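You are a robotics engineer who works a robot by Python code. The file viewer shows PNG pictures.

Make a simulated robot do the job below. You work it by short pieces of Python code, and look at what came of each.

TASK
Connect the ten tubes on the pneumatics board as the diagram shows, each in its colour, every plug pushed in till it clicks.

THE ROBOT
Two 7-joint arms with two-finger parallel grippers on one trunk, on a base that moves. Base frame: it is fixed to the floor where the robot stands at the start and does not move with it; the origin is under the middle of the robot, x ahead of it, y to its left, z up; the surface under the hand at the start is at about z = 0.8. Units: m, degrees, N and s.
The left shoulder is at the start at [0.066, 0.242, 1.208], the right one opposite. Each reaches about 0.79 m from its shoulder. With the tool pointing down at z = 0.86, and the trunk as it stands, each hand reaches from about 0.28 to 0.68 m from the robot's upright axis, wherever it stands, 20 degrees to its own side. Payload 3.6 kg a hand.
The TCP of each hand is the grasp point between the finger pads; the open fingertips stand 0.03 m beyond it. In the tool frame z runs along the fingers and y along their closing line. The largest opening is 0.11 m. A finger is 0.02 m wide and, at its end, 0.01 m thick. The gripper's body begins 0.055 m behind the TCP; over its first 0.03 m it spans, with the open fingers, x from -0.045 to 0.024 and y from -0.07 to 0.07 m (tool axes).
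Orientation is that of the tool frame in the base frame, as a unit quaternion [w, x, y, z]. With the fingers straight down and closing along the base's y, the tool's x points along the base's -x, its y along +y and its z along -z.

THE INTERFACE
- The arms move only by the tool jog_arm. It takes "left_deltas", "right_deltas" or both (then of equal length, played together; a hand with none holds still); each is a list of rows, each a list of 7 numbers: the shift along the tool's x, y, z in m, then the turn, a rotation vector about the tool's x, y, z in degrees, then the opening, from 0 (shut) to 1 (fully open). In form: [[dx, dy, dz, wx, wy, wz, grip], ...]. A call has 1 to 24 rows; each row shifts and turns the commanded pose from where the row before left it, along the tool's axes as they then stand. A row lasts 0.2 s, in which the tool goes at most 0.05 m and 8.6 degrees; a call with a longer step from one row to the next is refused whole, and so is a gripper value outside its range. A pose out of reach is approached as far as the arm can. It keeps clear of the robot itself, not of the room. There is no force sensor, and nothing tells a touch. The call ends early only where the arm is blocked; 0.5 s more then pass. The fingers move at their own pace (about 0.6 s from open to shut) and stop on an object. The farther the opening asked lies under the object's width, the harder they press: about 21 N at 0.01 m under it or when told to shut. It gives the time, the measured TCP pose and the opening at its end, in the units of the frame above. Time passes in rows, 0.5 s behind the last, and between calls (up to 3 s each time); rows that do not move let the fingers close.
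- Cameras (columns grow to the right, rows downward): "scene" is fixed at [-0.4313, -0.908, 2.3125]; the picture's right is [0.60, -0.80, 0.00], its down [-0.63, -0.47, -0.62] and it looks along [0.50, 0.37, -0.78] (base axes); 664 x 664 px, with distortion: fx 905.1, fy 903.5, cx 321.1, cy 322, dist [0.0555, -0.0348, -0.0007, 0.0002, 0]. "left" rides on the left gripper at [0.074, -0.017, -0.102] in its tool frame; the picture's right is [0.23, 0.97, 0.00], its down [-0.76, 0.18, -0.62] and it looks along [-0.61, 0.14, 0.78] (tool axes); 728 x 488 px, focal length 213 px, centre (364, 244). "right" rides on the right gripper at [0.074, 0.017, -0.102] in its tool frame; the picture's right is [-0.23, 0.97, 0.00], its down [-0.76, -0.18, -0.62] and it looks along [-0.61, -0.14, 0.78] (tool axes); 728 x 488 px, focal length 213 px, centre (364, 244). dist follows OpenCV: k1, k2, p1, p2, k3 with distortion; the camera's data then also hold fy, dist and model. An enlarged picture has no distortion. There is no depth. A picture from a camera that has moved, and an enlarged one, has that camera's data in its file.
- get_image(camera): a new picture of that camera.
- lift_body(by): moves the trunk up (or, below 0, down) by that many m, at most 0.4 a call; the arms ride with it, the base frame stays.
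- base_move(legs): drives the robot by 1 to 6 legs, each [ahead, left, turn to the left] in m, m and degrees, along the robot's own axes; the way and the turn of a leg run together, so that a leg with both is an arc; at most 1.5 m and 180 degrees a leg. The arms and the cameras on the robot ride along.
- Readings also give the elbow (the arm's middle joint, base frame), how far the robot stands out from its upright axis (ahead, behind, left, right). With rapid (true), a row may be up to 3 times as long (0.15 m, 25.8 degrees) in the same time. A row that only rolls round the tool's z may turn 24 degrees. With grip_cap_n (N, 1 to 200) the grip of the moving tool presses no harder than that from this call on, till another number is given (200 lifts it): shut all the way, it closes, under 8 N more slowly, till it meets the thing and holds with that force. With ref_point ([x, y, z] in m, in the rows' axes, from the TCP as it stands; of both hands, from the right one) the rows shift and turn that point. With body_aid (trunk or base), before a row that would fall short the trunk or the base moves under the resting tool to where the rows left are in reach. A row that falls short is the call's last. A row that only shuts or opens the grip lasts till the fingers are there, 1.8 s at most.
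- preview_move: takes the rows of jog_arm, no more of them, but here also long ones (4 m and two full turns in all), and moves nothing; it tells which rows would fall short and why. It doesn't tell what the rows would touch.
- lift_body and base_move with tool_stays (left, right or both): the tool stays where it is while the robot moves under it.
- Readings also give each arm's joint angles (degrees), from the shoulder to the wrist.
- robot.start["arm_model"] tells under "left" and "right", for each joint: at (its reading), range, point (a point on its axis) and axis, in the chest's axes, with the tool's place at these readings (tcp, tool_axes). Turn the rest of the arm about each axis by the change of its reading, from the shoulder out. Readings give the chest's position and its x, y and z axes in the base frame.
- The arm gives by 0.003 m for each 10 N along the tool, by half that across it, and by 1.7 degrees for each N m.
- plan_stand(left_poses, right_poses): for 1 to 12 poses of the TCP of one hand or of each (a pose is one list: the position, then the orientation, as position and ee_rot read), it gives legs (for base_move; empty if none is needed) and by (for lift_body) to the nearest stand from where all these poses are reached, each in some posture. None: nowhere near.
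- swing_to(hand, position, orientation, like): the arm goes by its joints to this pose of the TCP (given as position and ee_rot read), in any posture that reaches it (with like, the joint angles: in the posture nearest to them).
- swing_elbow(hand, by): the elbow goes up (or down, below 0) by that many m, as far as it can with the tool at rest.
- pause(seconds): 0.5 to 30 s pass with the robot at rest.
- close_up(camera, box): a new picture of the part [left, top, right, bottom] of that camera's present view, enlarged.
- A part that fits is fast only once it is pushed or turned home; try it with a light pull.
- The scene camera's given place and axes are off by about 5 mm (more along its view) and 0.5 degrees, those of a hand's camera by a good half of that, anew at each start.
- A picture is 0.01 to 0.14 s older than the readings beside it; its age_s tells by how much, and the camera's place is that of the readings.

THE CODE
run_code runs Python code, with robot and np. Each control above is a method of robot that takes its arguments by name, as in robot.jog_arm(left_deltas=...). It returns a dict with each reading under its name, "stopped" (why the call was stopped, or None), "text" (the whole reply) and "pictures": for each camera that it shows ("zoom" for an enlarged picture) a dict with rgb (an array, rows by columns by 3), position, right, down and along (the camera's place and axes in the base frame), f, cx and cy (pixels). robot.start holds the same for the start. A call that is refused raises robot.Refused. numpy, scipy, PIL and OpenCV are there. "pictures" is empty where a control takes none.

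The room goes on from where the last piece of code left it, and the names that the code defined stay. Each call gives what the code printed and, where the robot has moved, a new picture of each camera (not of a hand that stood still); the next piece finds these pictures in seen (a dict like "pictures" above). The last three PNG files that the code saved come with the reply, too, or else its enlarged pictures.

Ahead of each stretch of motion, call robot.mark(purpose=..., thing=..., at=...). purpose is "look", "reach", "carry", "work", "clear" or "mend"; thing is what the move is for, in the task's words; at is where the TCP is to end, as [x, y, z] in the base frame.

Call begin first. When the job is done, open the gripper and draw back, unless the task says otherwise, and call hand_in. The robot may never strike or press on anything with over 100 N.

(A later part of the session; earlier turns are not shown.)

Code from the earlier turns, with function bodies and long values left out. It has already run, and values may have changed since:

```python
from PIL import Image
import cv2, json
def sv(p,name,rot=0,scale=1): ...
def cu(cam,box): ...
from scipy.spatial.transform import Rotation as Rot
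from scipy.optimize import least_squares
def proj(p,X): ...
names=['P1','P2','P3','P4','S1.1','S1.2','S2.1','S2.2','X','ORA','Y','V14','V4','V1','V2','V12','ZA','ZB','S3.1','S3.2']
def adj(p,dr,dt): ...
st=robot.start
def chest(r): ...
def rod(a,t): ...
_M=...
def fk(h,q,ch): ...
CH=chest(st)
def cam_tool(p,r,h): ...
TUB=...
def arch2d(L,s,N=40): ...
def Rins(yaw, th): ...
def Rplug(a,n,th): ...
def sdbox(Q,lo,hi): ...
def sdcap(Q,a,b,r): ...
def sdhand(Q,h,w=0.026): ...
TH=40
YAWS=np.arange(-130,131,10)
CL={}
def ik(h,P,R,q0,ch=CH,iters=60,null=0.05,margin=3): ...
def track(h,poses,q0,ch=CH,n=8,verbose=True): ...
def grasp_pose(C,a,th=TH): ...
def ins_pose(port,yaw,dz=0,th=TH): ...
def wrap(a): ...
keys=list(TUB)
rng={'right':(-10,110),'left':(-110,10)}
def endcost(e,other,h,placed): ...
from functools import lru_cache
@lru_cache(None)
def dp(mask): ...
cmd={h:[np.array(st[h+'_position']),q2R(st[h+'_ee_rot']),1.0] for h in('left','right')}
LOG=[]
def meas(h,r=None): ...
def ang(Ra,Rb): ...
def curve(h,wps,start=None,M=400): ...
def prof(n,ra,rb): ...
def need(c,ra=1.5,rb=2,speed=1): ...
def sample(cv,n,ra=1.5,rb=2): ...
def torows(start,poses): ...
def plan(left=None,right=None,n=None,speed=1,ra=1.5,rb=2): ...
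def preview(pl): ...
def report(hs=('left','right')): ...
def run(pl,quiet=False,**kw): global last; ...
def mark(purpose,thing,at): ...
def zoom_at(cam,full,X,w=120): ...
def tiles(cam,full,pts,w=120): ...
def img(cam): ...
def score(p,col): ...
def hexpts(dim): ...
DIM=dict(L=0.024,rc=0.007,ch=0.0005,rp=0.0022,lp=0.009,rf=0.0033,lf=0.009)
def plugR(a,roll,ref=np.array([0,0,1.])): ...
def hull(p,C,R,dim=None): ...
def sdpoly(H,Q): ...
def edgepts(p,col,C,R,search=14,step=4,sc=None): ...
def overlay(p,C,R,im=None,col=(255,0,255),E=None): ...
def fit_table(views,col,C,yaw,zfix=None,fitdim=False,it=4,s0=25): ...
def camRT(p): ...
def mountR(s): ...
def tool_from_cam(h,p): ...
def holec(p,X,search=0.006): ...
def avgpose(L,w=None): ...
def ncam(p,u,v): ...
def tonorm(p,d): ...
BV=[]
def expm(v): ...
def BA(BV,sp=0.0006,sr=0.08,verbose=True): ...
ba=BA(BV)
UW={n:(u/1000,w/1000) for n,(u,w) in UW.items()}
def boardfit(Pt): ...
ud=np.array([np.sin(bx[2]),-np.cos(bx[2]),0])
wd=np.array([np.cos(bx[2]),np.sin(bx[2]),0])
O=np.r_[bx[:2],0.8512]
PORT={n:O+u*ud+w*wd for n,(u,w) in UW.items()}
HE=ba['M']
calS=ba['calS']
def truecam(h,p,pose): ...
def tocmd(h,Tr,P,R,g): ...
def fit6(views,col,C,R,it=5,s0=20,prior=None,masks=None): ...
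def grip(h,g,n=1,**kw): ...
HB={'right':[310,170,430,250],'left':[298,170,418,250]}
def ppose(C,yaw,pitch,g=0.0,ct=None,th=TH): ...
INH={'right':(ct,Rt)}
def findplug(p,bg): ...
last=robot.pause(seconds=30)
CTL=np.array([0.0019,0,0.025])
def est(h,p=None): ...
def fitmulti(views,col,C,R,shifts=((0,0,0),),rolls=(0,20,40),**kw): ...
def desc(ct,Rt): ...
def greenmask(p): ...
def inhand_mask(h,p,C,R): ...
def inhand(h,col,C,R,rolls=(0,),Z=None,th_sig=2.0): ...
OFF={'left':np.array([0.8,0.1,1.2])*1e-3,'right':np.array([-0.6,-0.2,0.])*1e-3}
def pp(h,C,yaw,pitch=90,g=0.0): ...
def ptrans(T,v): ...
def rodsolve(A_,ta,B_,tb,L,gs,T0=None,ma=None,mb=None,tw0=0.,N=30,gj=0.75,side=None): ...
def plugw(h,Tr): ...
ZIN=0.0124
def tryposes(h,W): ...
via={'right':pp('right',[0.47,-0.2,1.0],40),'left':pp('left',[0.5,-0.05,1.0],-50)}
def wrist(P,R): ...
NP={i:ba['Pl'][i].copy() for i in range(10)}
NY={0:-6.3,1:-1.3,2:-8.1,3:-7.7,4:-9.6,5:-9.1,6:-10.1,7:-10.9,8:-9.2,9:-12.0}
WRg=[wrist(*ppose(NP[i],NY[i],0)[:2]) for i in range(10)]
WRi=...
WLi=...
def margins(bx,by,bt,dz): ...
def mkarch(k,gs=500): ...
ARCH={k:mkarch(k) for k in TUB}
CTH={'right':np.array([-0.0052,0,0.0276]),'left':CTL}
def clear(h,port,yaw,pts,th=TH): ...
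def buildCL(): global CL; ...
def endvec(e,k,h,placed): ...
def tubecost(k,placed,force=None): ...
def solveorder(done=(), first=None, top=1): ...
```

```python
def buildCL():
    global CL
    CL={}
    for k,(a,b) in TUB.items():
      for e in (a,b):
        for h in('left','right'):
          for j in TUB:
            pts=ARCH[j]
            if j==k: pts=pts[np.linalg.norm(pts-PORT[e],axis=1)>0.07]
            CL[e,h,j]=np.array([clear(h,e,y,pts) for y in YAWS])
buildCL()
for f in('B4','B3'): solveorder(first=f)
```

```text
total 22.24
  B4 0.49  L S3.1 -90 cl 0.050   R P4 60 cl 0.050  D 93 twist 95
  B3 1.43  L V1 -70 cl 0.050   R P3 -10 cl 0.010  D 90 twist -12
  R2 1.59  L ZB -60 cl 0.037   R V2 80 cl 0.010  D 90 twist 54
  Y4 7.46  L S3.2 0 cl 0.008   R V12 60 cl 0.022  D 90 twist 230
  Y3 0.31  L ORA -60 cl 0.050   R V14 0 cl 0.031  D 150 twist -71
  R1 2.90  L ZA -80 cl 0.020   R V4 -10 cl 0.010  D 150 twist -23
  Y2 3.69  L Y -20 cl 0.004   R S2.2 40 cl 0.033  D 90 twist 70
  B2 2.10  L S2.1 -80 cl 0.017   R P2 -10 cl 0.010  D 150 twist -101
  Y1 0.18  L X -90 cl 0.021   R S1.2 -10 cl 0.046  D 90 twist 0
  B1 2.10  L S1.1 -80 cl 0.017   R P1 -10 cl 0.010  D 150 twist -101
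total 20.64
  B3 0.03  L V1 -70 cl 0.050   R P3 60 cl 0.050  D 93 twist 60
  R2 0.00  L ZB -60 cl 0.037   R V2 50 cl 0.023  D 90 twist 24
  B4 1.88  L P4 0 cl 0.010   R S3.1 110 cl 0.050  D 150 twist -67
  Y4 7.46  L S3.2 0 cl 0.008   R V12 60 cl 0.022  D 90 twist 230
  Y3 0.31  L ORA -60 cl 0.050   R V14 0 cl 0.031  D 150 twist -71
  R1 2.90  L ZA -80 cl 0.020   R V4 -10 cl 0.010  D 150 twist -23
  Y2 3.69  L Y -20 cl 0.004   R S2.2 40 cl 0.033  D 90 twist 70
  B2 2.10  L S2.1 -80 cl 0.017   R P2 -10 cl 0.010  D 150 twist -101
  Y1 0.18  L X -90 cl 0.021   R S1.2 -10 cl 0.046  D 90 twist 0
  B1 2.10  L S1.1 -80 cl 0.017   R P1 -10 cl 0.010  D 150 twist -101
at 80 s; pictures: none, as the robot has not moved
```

```python
rng={'right':(-30,110),'left':(-110,20)}
def endvec(e,k,h,placed):
    c=np.full(len(YAWS),0.05); pen=np.zeros(len(YAWS))
    for j in placed:
        c=np.minimum(c,CL[e,h,j]); pen+=(np.maximum(0,0.018-CL[e,h,j])/0.01)**2
    pen+=(np.maximum(0,0.012-CL[e,h,k])/0.01)**2*0.5
    pen+=0.15*((YAWS-(50 if h=='right' else -50))/55)**2
    lo,hi=rng[h]
    if h=='right' and e[0]=='Z': hi=90
    if h=='left' and e[0]=='Z' or h=='left' and e[:2]=='S3': lo=-90
    pen[(YAWS<lo)|(YAWS>hi)]=1e3
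    return pen,c
def tubecost(k,placed,force=None):
    a,b=TUB[k]; best=None
    for l,r in ((a,b),(b,a)):
        pL_,cL=endvec(l,k,'left',placed); pR_,cR=endvec(r,k,'right',placed)
        d=PORT[l]-PORT[r]; pa=np.degrees(np.arctan2(d[1],d[0])); pa=(pa+90)%360-90
        for D in ((90,150) if force is None else (93,)):
            tw=YAWS[:,None]+YAWS[None,:]-2*pa+D
            c=pL_[:,None]+pR_[None,:]+(np.maximum(0,np.abs(tw)-60)/110)**2+max(0,(UW[l][0]-UW[r][0])-0.02)*20+(0.1 if D==150 else 0)
            c=c+(np.maximum(0,50-(YAWS[None,:]-YAWS[:,None]))/30)**2
            if force and r in('P4','P3'): c=c+1e3*(YAWS[None,:]<60)
            i,j=np.unravel_index(c.argmin(),c.shape)
            if best is None or c[i,j]<best[0]: best=(c[i,j],l,YAWS[i],cL[i],r,YAWS[j],cR[j],D,tw[i,j])
    return best
for f in('B4','B3'): solveorder(first=f)
```

```text
total 10.11
  B4 0.32  L S3.1 -90 cl 0.050   R P4 60 cl 0.050  D 93 twist 95
  Y4 0.44  L V12 -70 cl 0.015   R S3.2 110 cl 0.022  D 150 twist -89
  R2 2.58  L ZB -80 cl 0.050   R V2 -30 cl 0.005  D 90 twist -75
  B3 0.78  L V1 -70 cl 0.017   R P3 -10 cl 0.010  D 90 twist -12
  Y2 0.00  L Y -50 cl 0.050   R S2.2 50 cl 0.021  D 90 twist 50
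  Y3 1.83  L ORA -70 cl 0.017   R V14 10 cl 0.007  D 150 twist -71
  R1 1.98  L ZA -80 cl 0.020   R V4 -10 cl 0.010  D 90 twist -83
  B2 1.03  L S2.1 -80 cl 0.017   R P2 -10 cl 0.010  D 150 twist -101
  Y1 0.12  L X -70 cl 0.017   R S1.2 10 cl 0.023  D 90 twist 39
  B1 1.03  L S1.1 -80 cl 0.017   R P1 -10 cl 0.010  D 150 twist -101
total 11.45
  B3 0.02  L V1 -60 cl 0.050   R P3 60 cl 0.050  D 93 twist 70
  B4 0.23  L S3.1 -90 cl 0.020   R P4 40 cl 0.020  D 90 twist 72
  R2 0.76  L ZB -50 cl 0.030   R V2 80 cl 0.010  D 90 twist 64
  Y2 0.00  L Y -50 cl 0.050   R S2.2 50 cl 0.021  D 90 twist 50
  Y3 1.83  L ORA -70 cl 0.017   R V14 10 cl 0.007  D 150 twist -71
  Y4 4.45  L S3.2 0 cl 0.008   R V12 60 cl 0.022  D 90 twist 230
  R1 1.98  L ZA -80 cl 0.020   R V4 -10 cl 0.010  D 90 twist -83
  B2 1.03  L S2.1 -80 cl 0.017   R P2 -10 cl 0.010  D 150 twist -101
  Y1 0.12  L X -70 cl 0.017   R S1.2 10 cl 0.023  D 90 twist 39
  B1 1.03  L S1.1 -80 cl 0.017   R P1 -10 cl 0.010  D 150 twist -101
at 80 s; pictures: none, as the robot has not moved
```

```python
def handpts(h):
    s=1 if h=='right' else -1; P=[]
    g=np.stack(np.meshgrid(np.arange(-.07,.111,.008),np.arange(-.072,.073,.008),np.arange(-.29,.04,.008)),-1).reshape(-1,3)
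    d=sdhand(g,h); return g[(d<0)&(d>-0.007)][::3]
HP={h:handpts(h) for h in('left','right')}
PLACED={}
def check(pl,verbose=True,skip=()):
    n=len(next(iter(pl.values()))); out=[]
    for i in range(n):
        T={h:(pl[h][i] if h in pl else cmd[h]) for h in cmd}
        Q=(HP['left']@T['left'][1].T+T['left'][0]-T['right'][0])@T['right'][1]; hh=sdhand(Q,'right').min()
        row=[hh]
        for h in('left','right'):
            cl=[(sdhand((p-T[h][0])@T[h][1],h,max(0.014,T[h][2]*0.11)).min()-0.002,k) for k,p in PLACED.items() if k not in skip]
            row.append(min(cl) if cl else (0.2,'-'))
        for h in('left','right'):
            ch=chest(last); sh=ch[0]+ch[1]@_M[h]['pt'][1]; row.append(np.linalg.norm(wrist(*T[h][:2])-sh))
        out.append(row)
    if verbose:
        print(' hand-hand',[int(o[0]*1e3) for o in out])
        for j,h in enumerate(('left','right')):
            if h in pl:
                if PLACED: print(' ',h,'tubes',' '.join('%d%s'%(o[1+j][0]*1e3,o[1+j][1] if o[1+j][0]<0.015 else '') for o in out))
                print(' ',h,'wrist dist %.3f..%.3f'%(min(o[3+j] for o in out),max(o[3+j] for o in out)))
    return out
_run=run
def go(pl,purpose,thing,h=None,**kw):
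    r=preview(pl)
    if 'every row is in reach' not in r['text']: raise RuntimeError('not in reach; nothing moved')
    h=h or ('right' if 'right' in pl else 'left'); mark(purpose,thing,pl[h][-1][0]+OFF[h])
    r=_run(pl,**kw)
    if 'out of reach' in r['text'] or 'short' in r['text']: print(r['text']); raise RuntimeError('fell short')
    return r
HOV=ZIN+0.022
WR=[pp('right',[0.41,-0.225,1.07],45),pp('right',[0.385,-0.135,0.95],62),pp('right',PORT['P4']+[0,0,HOV],65)]
WL=[pp('left',[0.55,-0.19,0.925],-73),pp('left',PORT['S3.1']+[0,0,HOV],-75)]
pR_=plan(right=WR,speed=0.75,ra=2,rb=4)['right']; pL_=plan(left=WL,n=8,speed=0.6,ra=2,rb=3)['left']
pl={'right':pR_,'left':pL_+[pL_[-1]]*(len(pR_)-len(pL_))}
_=check(pl); _=preview(pl)
```

```text
hand-hand [70, 74, 70, 72, 75, 75, 75, 79, 87, 91, 94, 95]
  left wrist dist 0.549..0.553
  right wrist dist 0.245..0.286
12 rows; every row is in reach
at 80 s; pictures: scene
```

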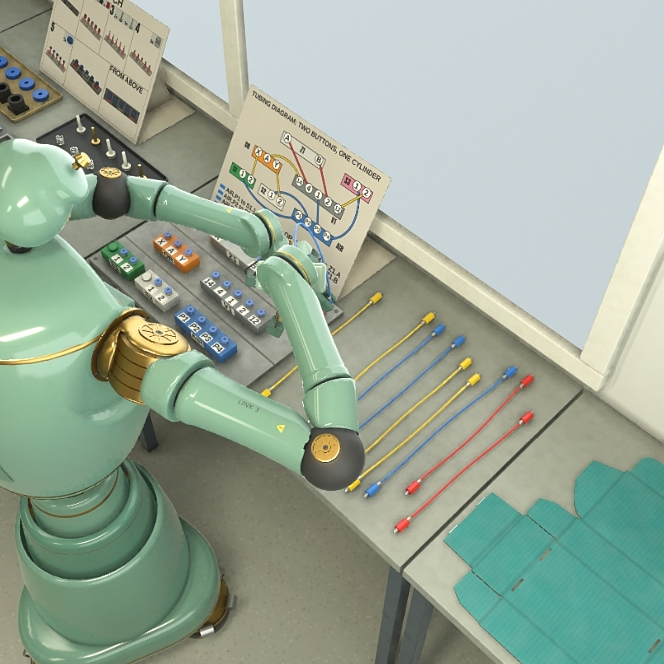

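```python
r=go(pl,'carry','blue tube to AIR.P4 and S3.1')
FR=img('right'); FL=img('left'); TrR=est('right',FR); TrL=est('left',FL)
a_=cu('right',[305,130,425,240]); b_=cu('left',[305,130,425,240])
Image.fromarray(np.vstack([a_['rgb'],b_['rgb']])).save('z1.png')
sv(cu('scene',[170,200,370,400]),'z2.png')
```

```text
12 rows; every row is in reach
t 82.3 rows 12
right P [ 0.3544 -0.1237  0.9039] meas-cmd mm [ 3.25 -0.4   0.63] rot [ 0.05  0.16 -0.1 ] w 0.0139 q [ 38  58 -61 135  67 -61  20]
left P [ 0.5481 -0.147   0.9051] meas-cmd mm [-0.61  0.49  0.15] rot [ 0.03 -0.04  0.38] w 0.0119 q [ 75  -1 -84  60  93 -54  -4]
at 82 s; pictures: scene, right, left, z1.png, z2.png
```

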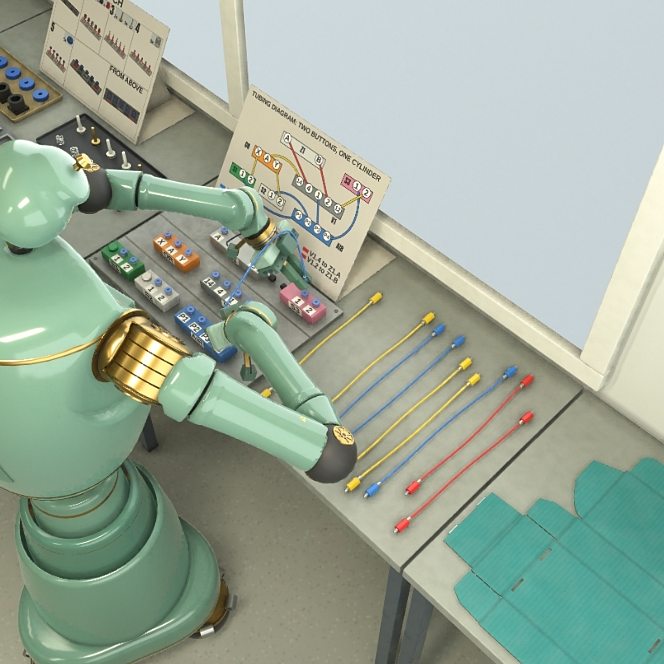

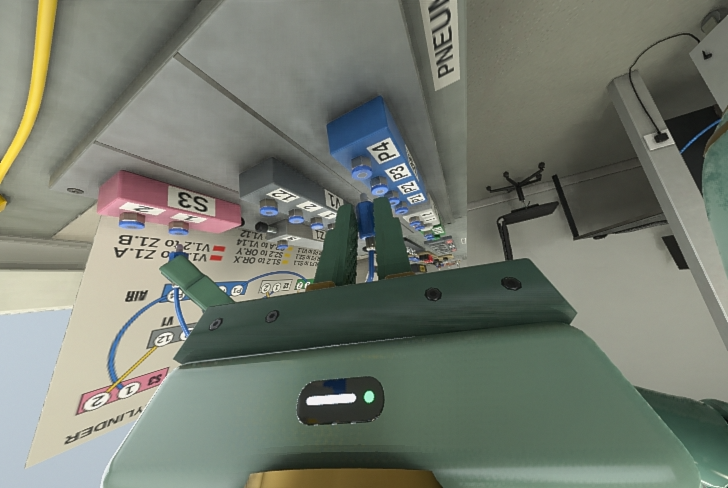

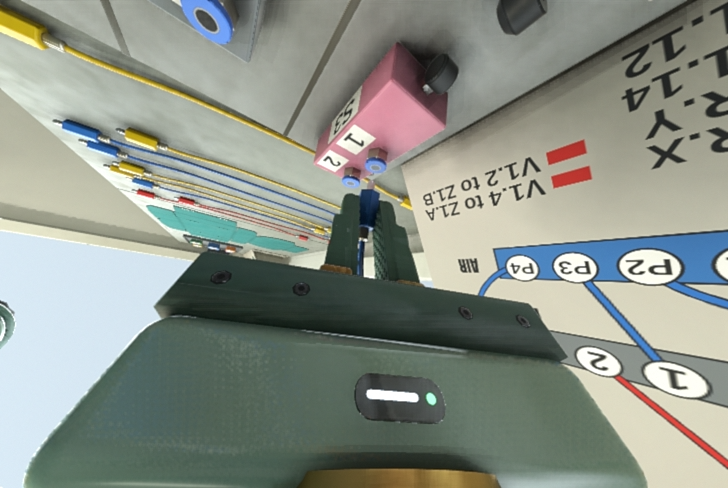

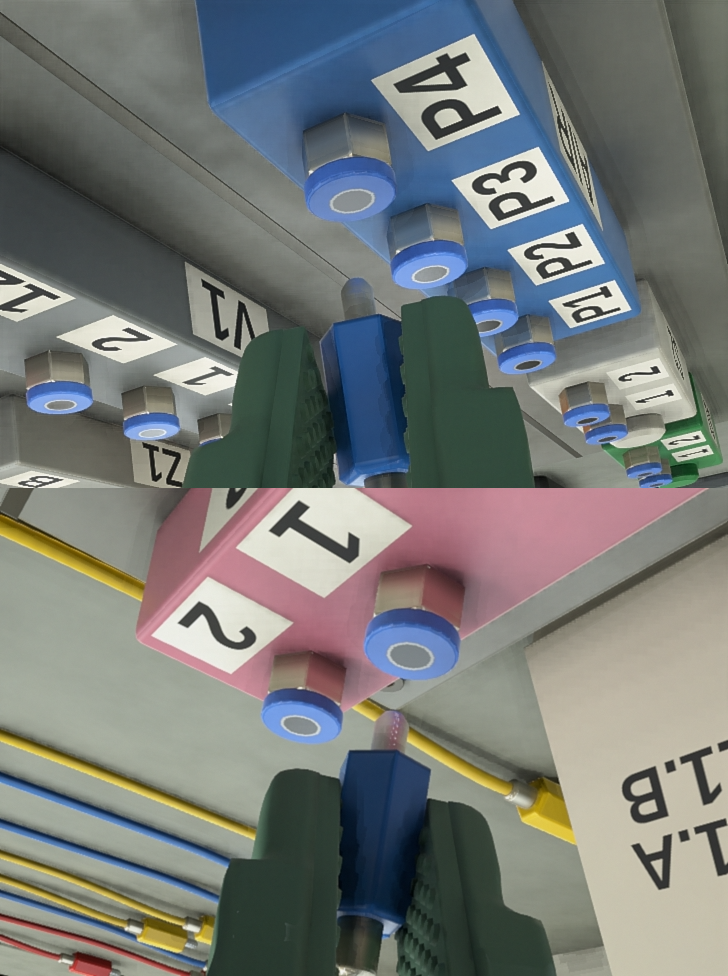

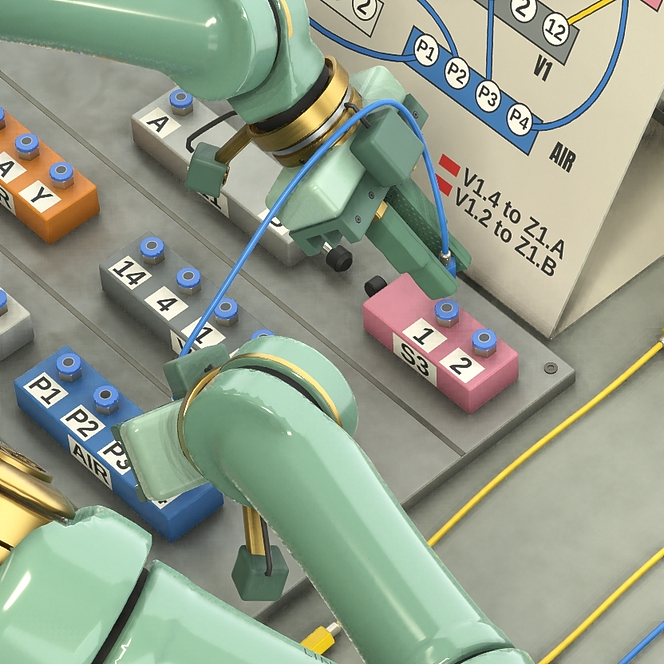

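```python
USED=set()
def portobs(h,F,Tr,maxn=10,search=0.004):
    Ft=truecam(h,F,Tr); cand=[]
    for n,X in PORT.items():
        if n in USED: continue
        v=X-Ft['position']; z=v@Ft['along']
        if z<0.03: continue
        u=proj(Ft,X)
        if not(8<u[0]<720 and 8<u[1]<480) or -v[2]/np.linalg.norm(v)<0.2: continue
        # hidden by a hand?
        S=Ft['position']+np.outer(np.linspace(0.035/np.linalg.norm(v),0.97,40),v); hid=False
        for hh in cmd:
            T=Tr if hh==h else (cmd[hh][0]+OFF[hh],cmd[hh][1])
            if sdhand((S-T[0])@T[1],hh,max(0.012,cmd[hh][2]*.11)).min()<-0.004: hid=True
        if not hid: cand.append((np.linalg.norm(v),n))
    cand=[n for _,n in sorted(cand)[:maxn]]; T=tiles(h,Ft,[PORT[n] for n in cand]); ob={}
    for p in T:
        pt=truecam(h,p,Tr)
        for n in cand:
            if n in ob: continue
            o=holec(pt,PORT[n],search)
            if o is not None and 3.5<o[1]<4.15: ob[n]=ncam(p,*o[0])
    return ob,T
def pnp(h,ob,Tr,sp=0.0009,sr=0.11):
    def pose(x): return Tr[0]+x[3:],expm(x[:3])@Tr[1]
    def f(x):
        P,R=pose(x); t=P+R@HE[h][0]; Rc=R@HE[h][1]; r=[x[:3]/np.radians(sr),x[3:]/sp]
        for n,o in ob.items(): v=Rc.T@(PORT[n]-t); r.append((v[:2]/v[2]-o)*1280/np.hypot(0.5,0.06e-3*1280/v[2]))
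        return np.concatenate(r)
    s=least_squares(f,np.zeros(6),loss='soft_l1',f_scale=2,x_scale=1e-3); sd=np.sqrt(np.diag(np.linalg.inv(s.jac.T@s.jac)))
    return pose(s.x),s.x,sd,s.fun[6:]
def localize(h,store=True,F=None):
    F=F or img(h); T0=est(h,F); ob,T=portobs(h,F,T0); Tr,x,sd,res_=pnp(h,ob,T0)
    print(h,'ports',list(ob),'res',np.abs(res_).max().round(1) if len(ob) else None,'shift',(x[3:]*1e3).round(2),np.degrees(x[:3]).round(2),'sd',(sd[3:]*1e3).round(2),'| true-cmd',((Tr[0]-cmd[h][0])*1e3).round(2),np.degrees(Rot.from_matrix(Tr[1]@cmd[h][1].T).as_rotvec()).round(2))
    if store and len(ob): BV.append(dict(cam=h,ports=ob,plugs={},f=1280,pose=T0))
    return Tr,F
TrR,FR=localize('right'); TrL,FL=localize('left')
ba=BA(BV,sp=0.0008,sr=0.1)
print(np.abs(np.array([ba['Pt'][n]-PORT[n] for n in names])*1e3).max(0),np.array([ba['Pt'][n]-PORT[n] for n in names]).mean(0)*1e3)
```

```text
right ports ['P4', 'P3', 'V12', 'P1', 'S3.2', 'S3.1'] res 0.4 shift [-0.95 -0.25  0.07] [ 0.02 -0.01  0.08] sd [0.08 0.16 0.12] | true-cmd [1.86 0.82 0.73] [ 0.12  0.1  -0.07]
left ports ['S3.1', 'S3.2'] res 0.7 shift [-0.53  1.   -0.6 ] [-0.03  0.02  0.01] sd [0.27 0.58 0.4 ] | true-cmd [-0.95  0.17  0.55] [ 0.06 -0.13  0.37]
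rms 0.3289345607129669 max 1.8643277793987654
left [-0.03  0.3  -0.07] [-1.29 -1.95 -0.95] sd [0.11 0.11 0.09] [0.4  0.38 0.55]
right [-0.01 -0.35 -0.16] [ 1.95  0.31 -1.29] sd [0.08 0.07 0.07] [0.33 0.24 0.48]
scene [-0.37 -0.05 -0.44] [ 9.32  4.02 -7.63] sd [0.06 0.06 0.08] [2.31 2.2  2.82]
port z 0.8515842930846377 0.0005884609879178337 plug z 0.8062890672938564 0.0006782493412450734 L,bias,finger [ 0.0251 -1.2906 -0.1574 -0.7853  0.0009  0.0098] 0.00022234387368625521
  view 0 left [0.06 0.03 0.02] [0.22 0.68 0.25]
  view 1 right [-0.06  0.04 -0.08] [-0.31 -0.6  -0.09]
  view 3 right [ 0.01 -0.02  0.  ] [ 0.34 -0.58 -0.03]
  view 5 right [-0.   -0.02  0.03] [-0.38 -0.08  0.37]
  view 6 left [-0.02  0.01  0.01] [-0.06  0.48 -0.35]
[0.7064 0.384  0.429 ] [ 0.5221 -0.1573  0.3843]
at 82 s; pictures: 234_zoom.png, 236_zoom.png, 237_zoom.png
```

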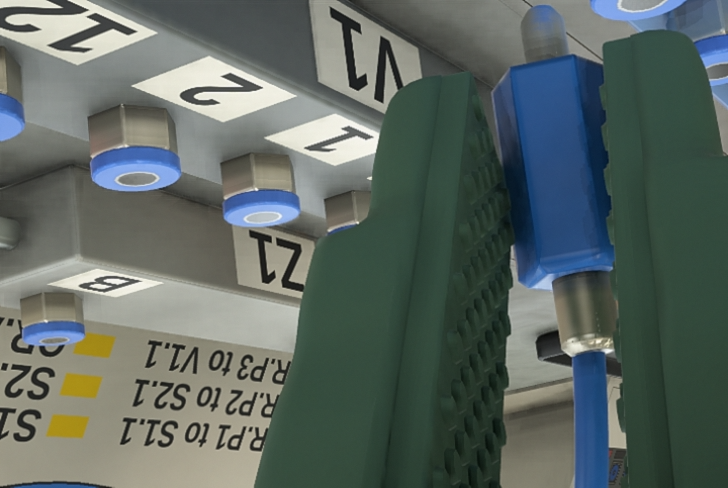

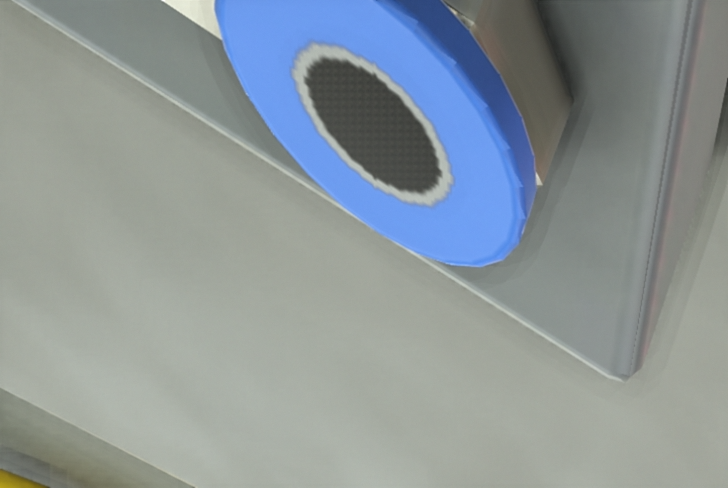

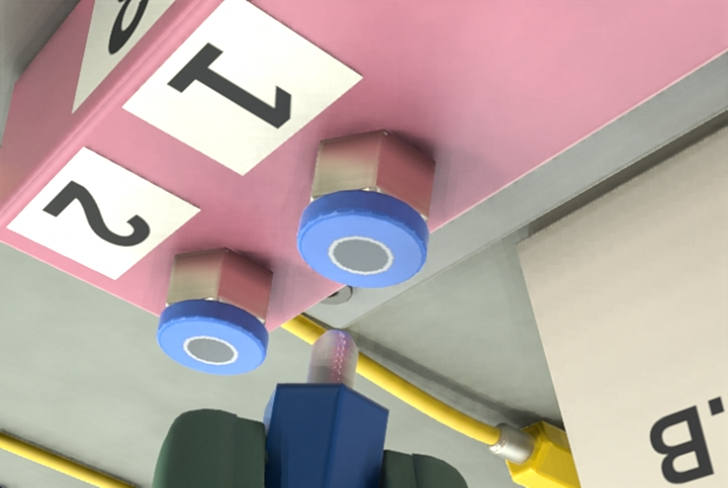

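```python
def adopt(ba):
    global HE,calS,ud,wd,O,PORT
    bx=boardfit(ba['Pt']); ud=np.array([np.sin(bx[2]),-np.cos(bx[2]),0]); wd=np.array([np.cos(bx[2]),np.sin(bx[2]),0]); O=np.r_[bx[:2],np.mean([ba['Pt'][n][2] for n in names])]
    PORT={n:O+u*ud+w*wd for n,(u,w) in UW.items()}; HE=ba['M']; calS=ba['calS']
def rebase(h,HEold):
    # keep the in-hand pose fixed in the camera when the mount estimate changes
    t0,R0=HEold[h]; t1,R1=HE[h]; c,R=INH[h]; INH[h]=(t1+R1@R0.T@(c-t0),R1@R0.T@R)
HEo=HE; adopt(ba); [rebase(h,HEo) for h in cmd]
TrR=pnp('right',BV[-2]['ports'],BV[-2]['pose'])[0]; TrL=pnp('left',BV[-1]['ports'],BV[-1]['pose'])[0]
TIP=0.0124+0.010
for h,Tr,n in(('right',TrR,'P4'),('left',TrL,'S3.1')):
    C_,R_=plugw(h,Tr); print(h,'tip-port mm',((C_+TIP*R_[:,2]-PORT[n])*1e3).round(2),'axis',R_[:,2])
C_,R_=plugw('left',TrL)
Zs=zoom_at('right',truecam('right',FR,TrR),C_+0.008*R_[:,2],80); Zst=truecam('right',Zs,TrR)
im=overlay(Zst,C_,R_)
Zo=cu('left',HB['left']); im2=overlay(truecam('left',Zo,TrL),C_,R_)
Image.fromarray(np.vstack([im,im2])).save('z1.png'); sv(Zs,'z2.png')
C_,R_=plugw('right',TrR); Zo2=cu('right',HB['right']); Image.fromarray(overlay(truecam('right',Zo2,TrR),C_,R_)).save('z3.png')
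```

```text
right tip-port mm [ 2.44  1.04 12.76] axis [-0.0002  0.0014 -1.    ]
left tip-port mm [-1.34  0.3  11.38] axis [ 0.0144  0.0034 -0.9999]
at 82 s; pictures: z1.png, z2.png, z3.png
```

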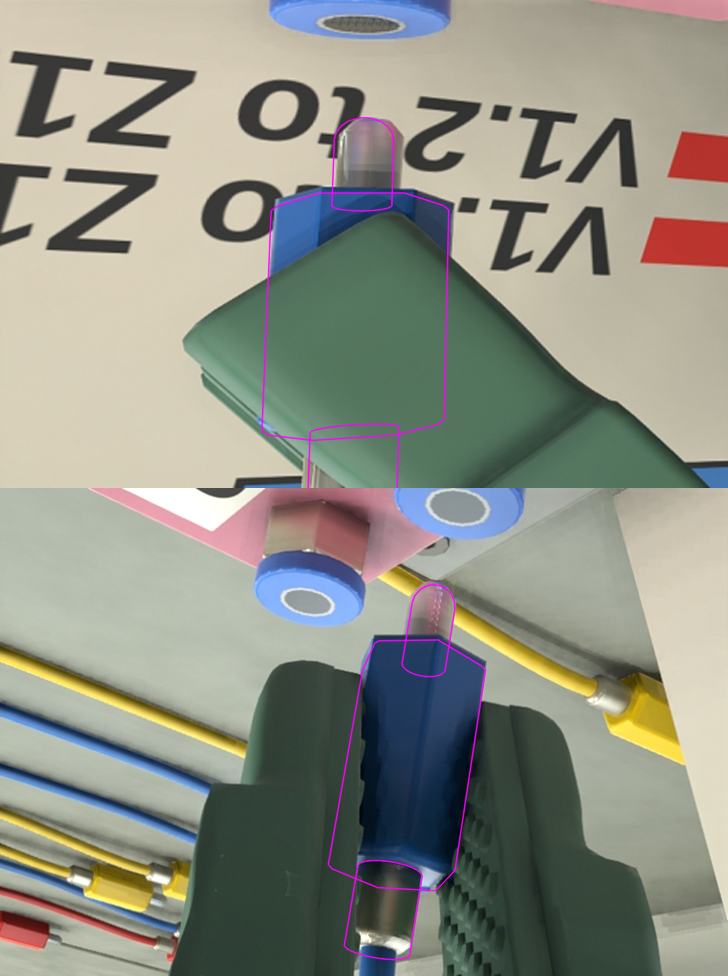

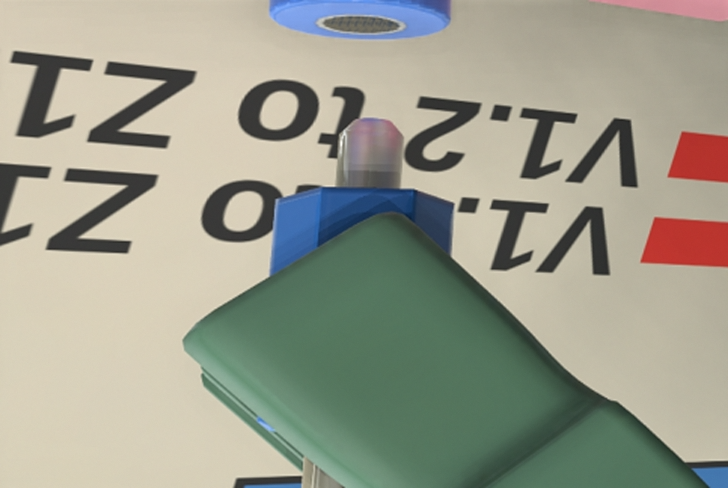

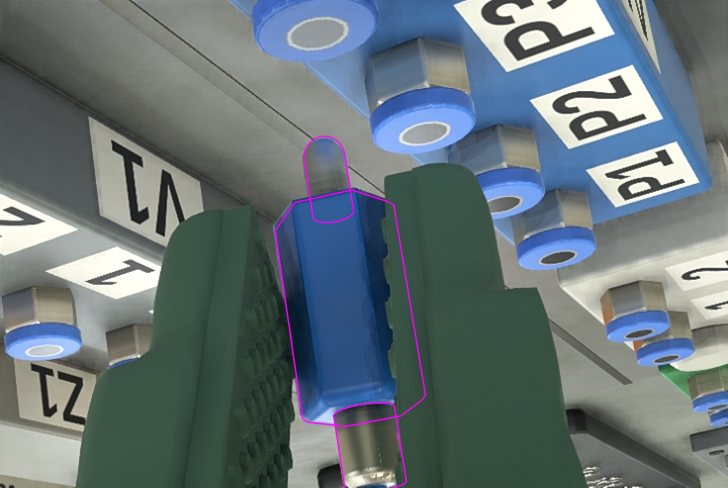

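```python
DIM.update(rp=0.00275)
c_,R_=INH['left']; INH['left']=(c_+TrL[1].T@np.array([0.0,0.0005,-0.0004]),R_)
def tipoff(h,Tr,n):
    C_,R_=plugw(h,Tr); return C_+TIP*R_[:,2]-PORT[n]
def shifted(h,d,g=None): return (cmd[h][0]+np.array(d,float),cmd[h][1],cmd[h][2] if g is None else g)
def lin(h,ds,g=None): return [shifted(h,d,g) for d in ds]
pl={}
for h,Tr,n in(('right',TrR,'P4'),('left',TrL,'S3.1')):
    d=-tipoff(h,Tr,n)+[0,0,0.001]; print(h,d*1e3); pl[h]=lin(h,[d*[.7,.7,.35],d*[1,1,.8],d])
r=go(pl,'carry','blue tube to AIR.P4 and S3.1')
TrR,FR=localize('right'); TrL,FL=localize('left')
for h,Tr,n in(('right',TrR,'P4'),('left',TrL,'S3.1')): print(h,tipoff(h,Tr,n)*1e3)
def shots(items,name='z1.png'):
    ims=[]
    for cam,F,Tr,X,w in items:
        z=zoom_at(cam,truecam(cam,F,Tr) if cam!='scene' else adj(F,*calS),X,w); a=np.asarray(z['rgb'])
        ims.append(cv2.resize(a[::-1,::-1] if cam!='scene' else a[110:555],(728,488)))
    while len(ims)%2: ims.append(np.zeros_like(ims[0]))
    Image.fromarray(np.vstack([np.hstack(ims[i:i+2]) for i in range(0,len(ims),2)])).save(name)
up=np.array([0,0,1.])
shots([('right',FR,TrR,PORT['P4']+0.008*up,100),('left',FL,TrL,PORT['S3.1']+0.008*up,100),('right',FR,TrR,PORT['S3.1']+0.008*up,90)])
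```

```text
right [ -2.439   -1.0388 -11.7633]
left [ 1.3395 -0.8033 -9.9814]
3 rows; every row is in reach
t 83.8 rows 3
right P [ 0.3518 -0.1236  0.8921] meas-cmd mm [3.09 0.74 0.59] rot [0.18 0.14 0.35] w 0.0139 q [ 36  58 -62 134  65 -59  18]
left P [ 0.5483 -0.1472  0.8959] meas-cmd mm [-1.75  1.09  0.93] rot [-0.02 -0.05  0.11] w 0.0119 q [ 74  -2 -84  58  94 -54  -6]
right ports ['V12', 'V2', 'S3.2'] res 0.1 shift [-0.61 -0.24  0.31] [ 0.01  0.01 -0.04] sd [0.22 0.32 0.23] | true-cmd [2.53 0.91 1.09] [0.17 0.11 0.33]
left ports ['V12'] res 0.1 shift [ 0.81 -0.16 -0.2 ] [-0.   -0.01 -0.  ] sd [0.33 0.64 0.62] | true-cmd [-1.43 -0.05  1.2 ] [ 0.02 -0.04  0.07]
right [-0.0173  0.078   1.1029]
left [-1.021   0.1001  1.3184]
at 84 s; pictures: scene, right, left, z1.png
```

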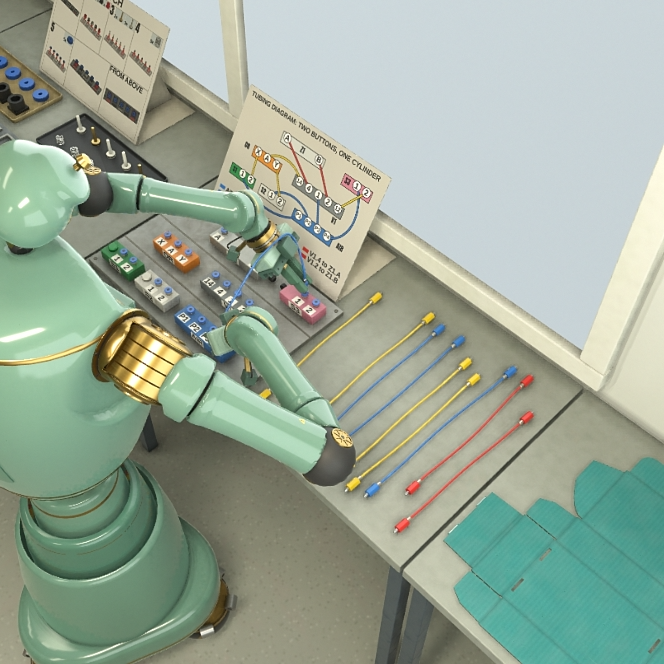

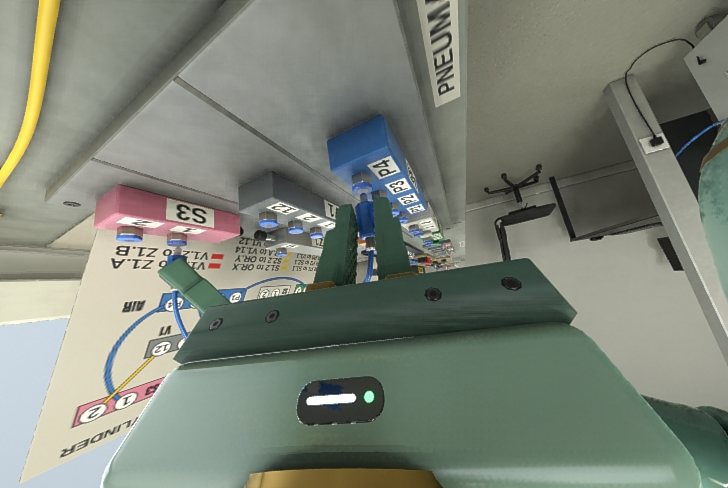

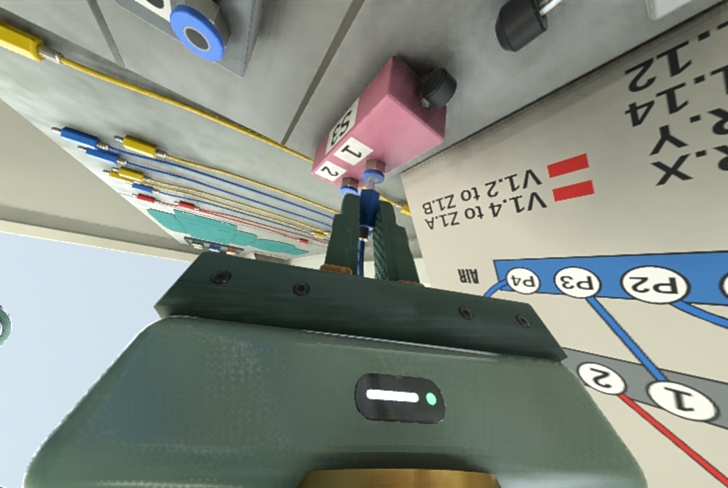

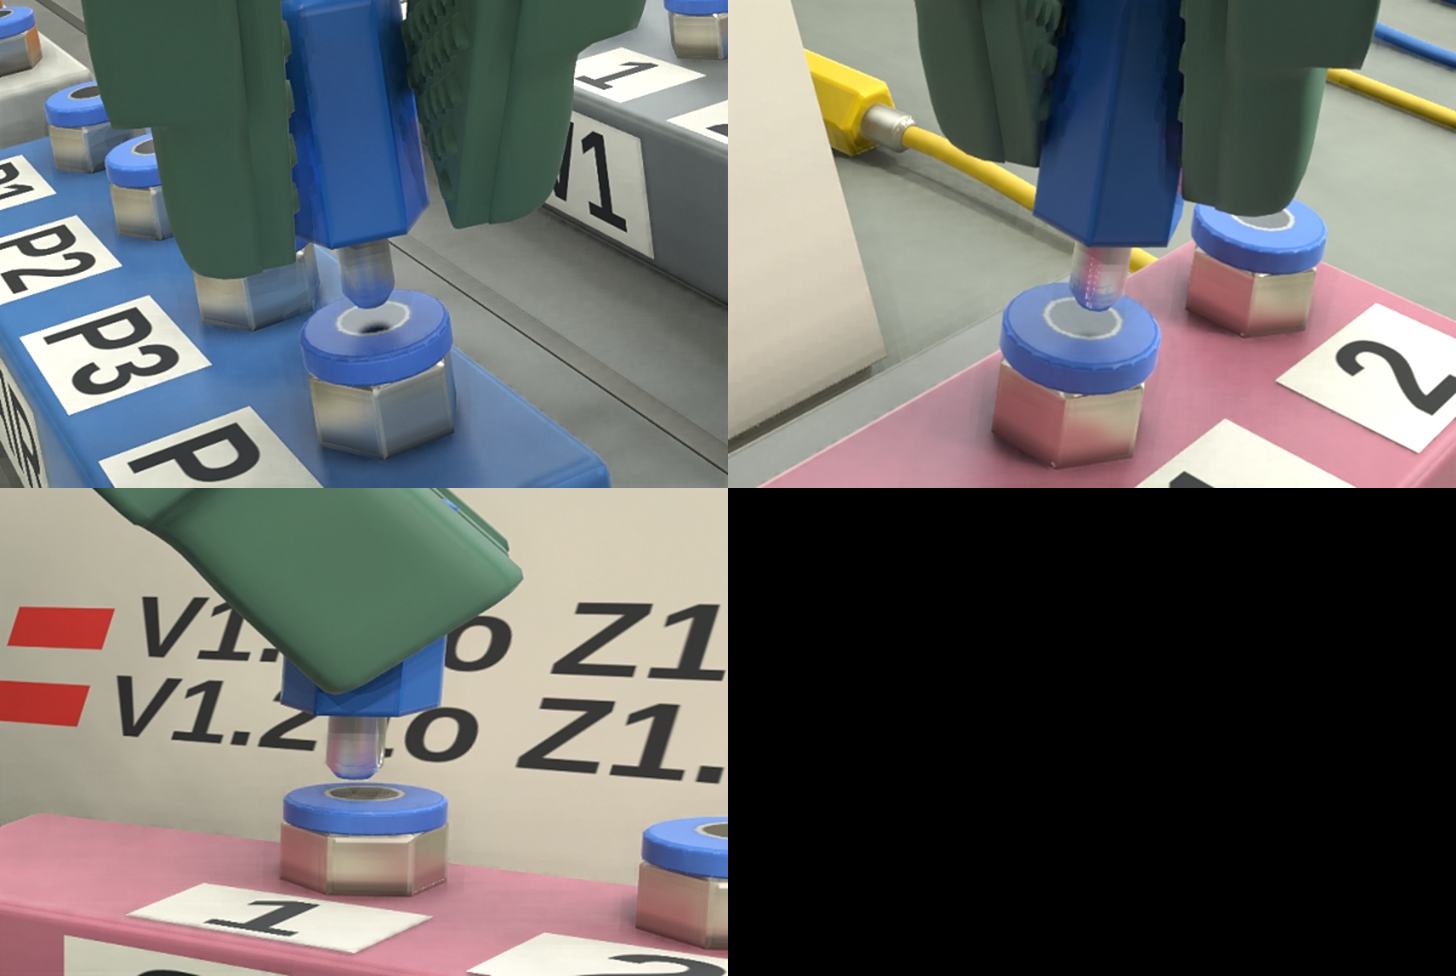

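```python
def heading(h):
    z=cmd[h][1][:,2].copy(); z[2]=0; return z/np.linalg.norm(z)
def pushrows(h,lat,gap,over=0.003):
    lat=np.r_[lat[:2],0]; f=heading(h)*0.3
    return lin(h,[lat-up*gap*0.6,lat-up*(gap+0.003),lat-up*(gap+0.0065),lat-up*(gap+0.0095),lat-up*(gap+0.010+over*.55)+f*over*.55,lat-up*(gap+0.010+over)+f*over])
B4={h:list(cmd[h]) for h in cmd}
pl={'right':pushrows('right',np.array([0,0,0]),0.0011),'left':pushrows('left',np.array([0.0011,-0.0006,0]),0.0013)}
r=go(pl,'work','blue tube plugs into AIR.P4 and S3.1')
FR=img('right'); FL=img('left'); TrR=est('right',FR); TrL=est('left',FL)
for h,Tr,n in(('right',TrR,'P4'),('left',TrL,'S3.1')): print(h,tipoff(h,Tr,n)*1e3)
shots([('right',FR,TrR,PORT['P4']+0.008*up,100),('left',FL,TrL,PORT['S3.1']+0.008*up,100),('right',FR,TrR,PORT['S3.1']+0.008*up,90)])
```

```text
6 rows; every row is in reach
t 85.2 rows 6
right P [ 0.3505 -0.1245  0.8812] meas-cmd mm [ 1.41 -0.98  3.79] rot [ 0.32 -0.66 -0.2 ] w 0.0139 q [ 34  58 -62 133  62 -57  18]
left P [ 0.5496 -0.1493  0.8891] meas-cmd mm [-1.79  0.46  8.43] rot [-0.24 -0.34  0.11] w 0.0119 q [ 73  -3 -84  56  93 -52  -8]
right [-0.8166  0.5109 -8.8465]
left [ 0.4313 -0.8543 -5.8327]
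at 85 s; pictures: scene, right, left, z1.png
```

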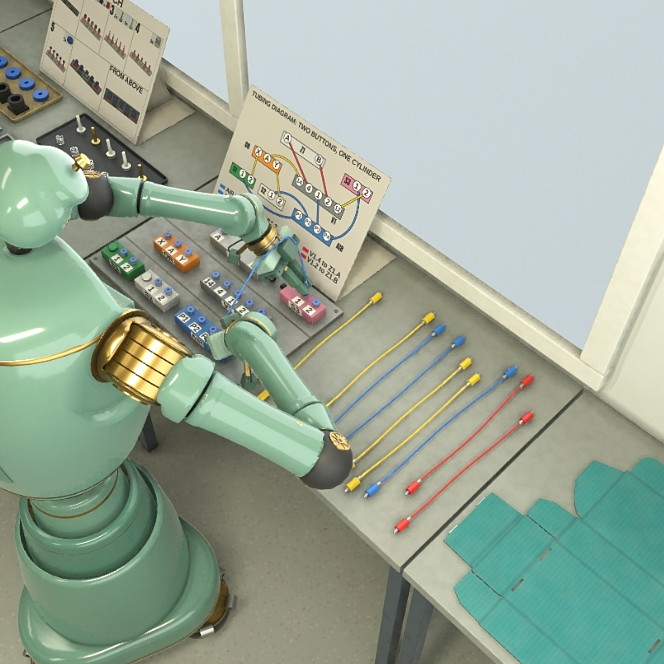

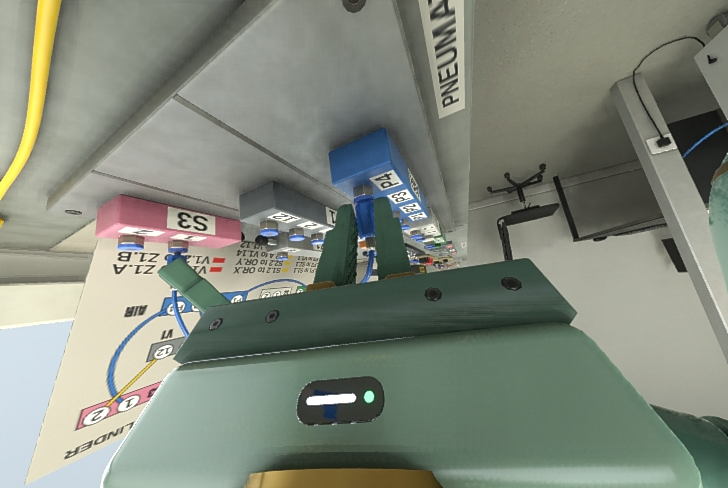

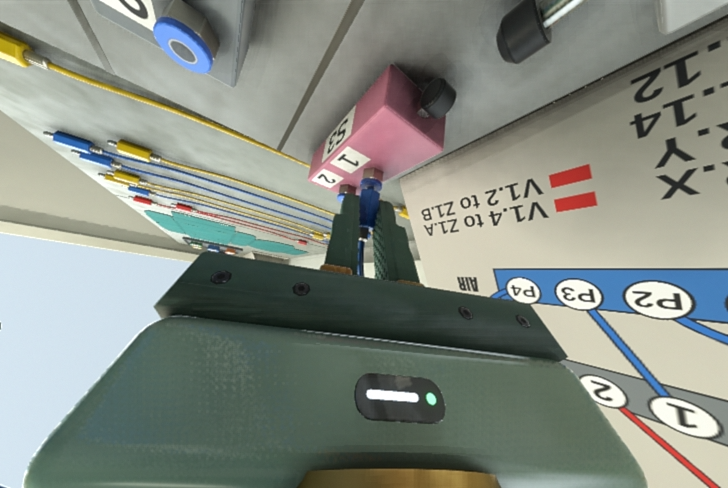

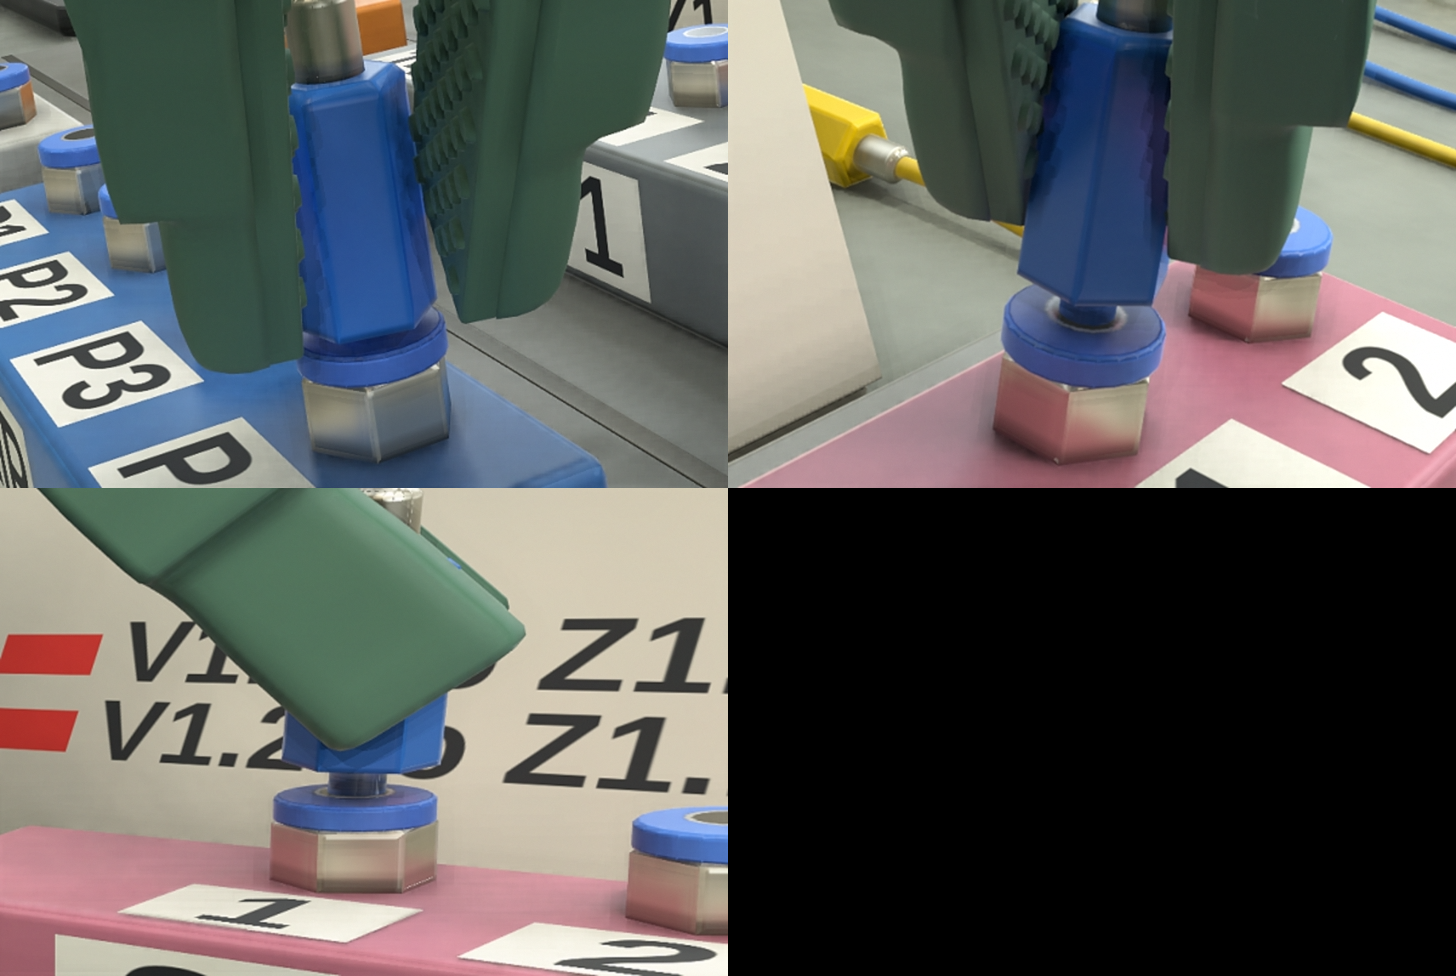

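```python
FR=img('right'); FL=img('left'); TrR=tool_from_cam('right',FR); TrL=tool_from_cam('left',FL)
for h,Tr,n in(('right',TrR,'P4'),('left',TrL,'S3.1')): print(h,tipoff(h,Tr,n)*1e3)
shots([('right',FR,TrR,PORT['P4']+0.008*up,100),('left',FL,TrL,PORT['S3.1']+0.008*up,100),('right',FR,TrR,PORT['S3.1']+0.008*up,90),('scene',img('scene'),None,PORT['S3.1']+0.008*up,60)])
print(r['text'])
for k in(-3,-2,-1):
    L=LOG[k][0]; print(L['chest position'],L['chest axes'][0],[ (fk(h,L[h+'_joint angles'],chest(L))[0]-LOG[k][1][h][0])*1e3 for h in('left','right')])
```

```text
right [-1.591   2.0022 -7.5697]
left [ 0.6716 -0.6524 -5.993 ]
time_s: 85.2
left_position: [0.5496, -0.1493, 0.8891]
left_ee_rot: [0.27, 0.573, 0.747, -0.204]
left_width: 0.0119
left_joint angles: [72.9, -2.6, -83.5, 56.5, 93.1, -52.4, -8.3]
left_elbow: [0.3483, 0.2, 1.0845]
right_position: [0.3505, -0.1245, 0.8812]
right_ee_rot: [0.297, -0.503, 0.79, 0.184]
right_width: 0.0139
right_joint angles: [34.2, 57.9, -61.6, 132.8, 62.4, -56.8, 17.5]
right_elbow: [0.1652, -0.4904, 1.0476]
left joints allow a turn about the tool's z of: [160.0, -180.0]
right joints allow a turn about the tool's z of: [170.0, -260.0]
trunk travel left (down, up): [-0.323, 0.44]
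robot x, y, heading: [0.0018, -0.0016, -0.2]
stands out: [0.599, 0.27, 0.298, 0.562]
chest position: [0.0455, 0.0001, 1.2095]
chest axes: [[0.992, 0.0001, -0.1266], [-0.0001, 1.0, -0.0004], [0.1266, 0.0004, 0.992]]
[0.0453, -0.0011, 1.2112] [0.9918, 0.0, -0.1278] [array([-2.6956, -1.1586,  2.3889]), array([ 0.538 , -0.2148,  1.8331])]
[0.0453, -0.001, 1.2112] [0.9918, 0.0, -0.1278] [array([-3.246 , -0.5325,  3.3181]), array([ 0.7398, -0.3112,  2.0607])]
[0.0455, 0.0001, 1.2095] [0.992, 0.0001, -0.1266] [array([-2.0187,  1.0672,  7.2458]), array([ 1.0142, -0.5432,  4.3966])]
at 85 s; pictures: z1.png
```

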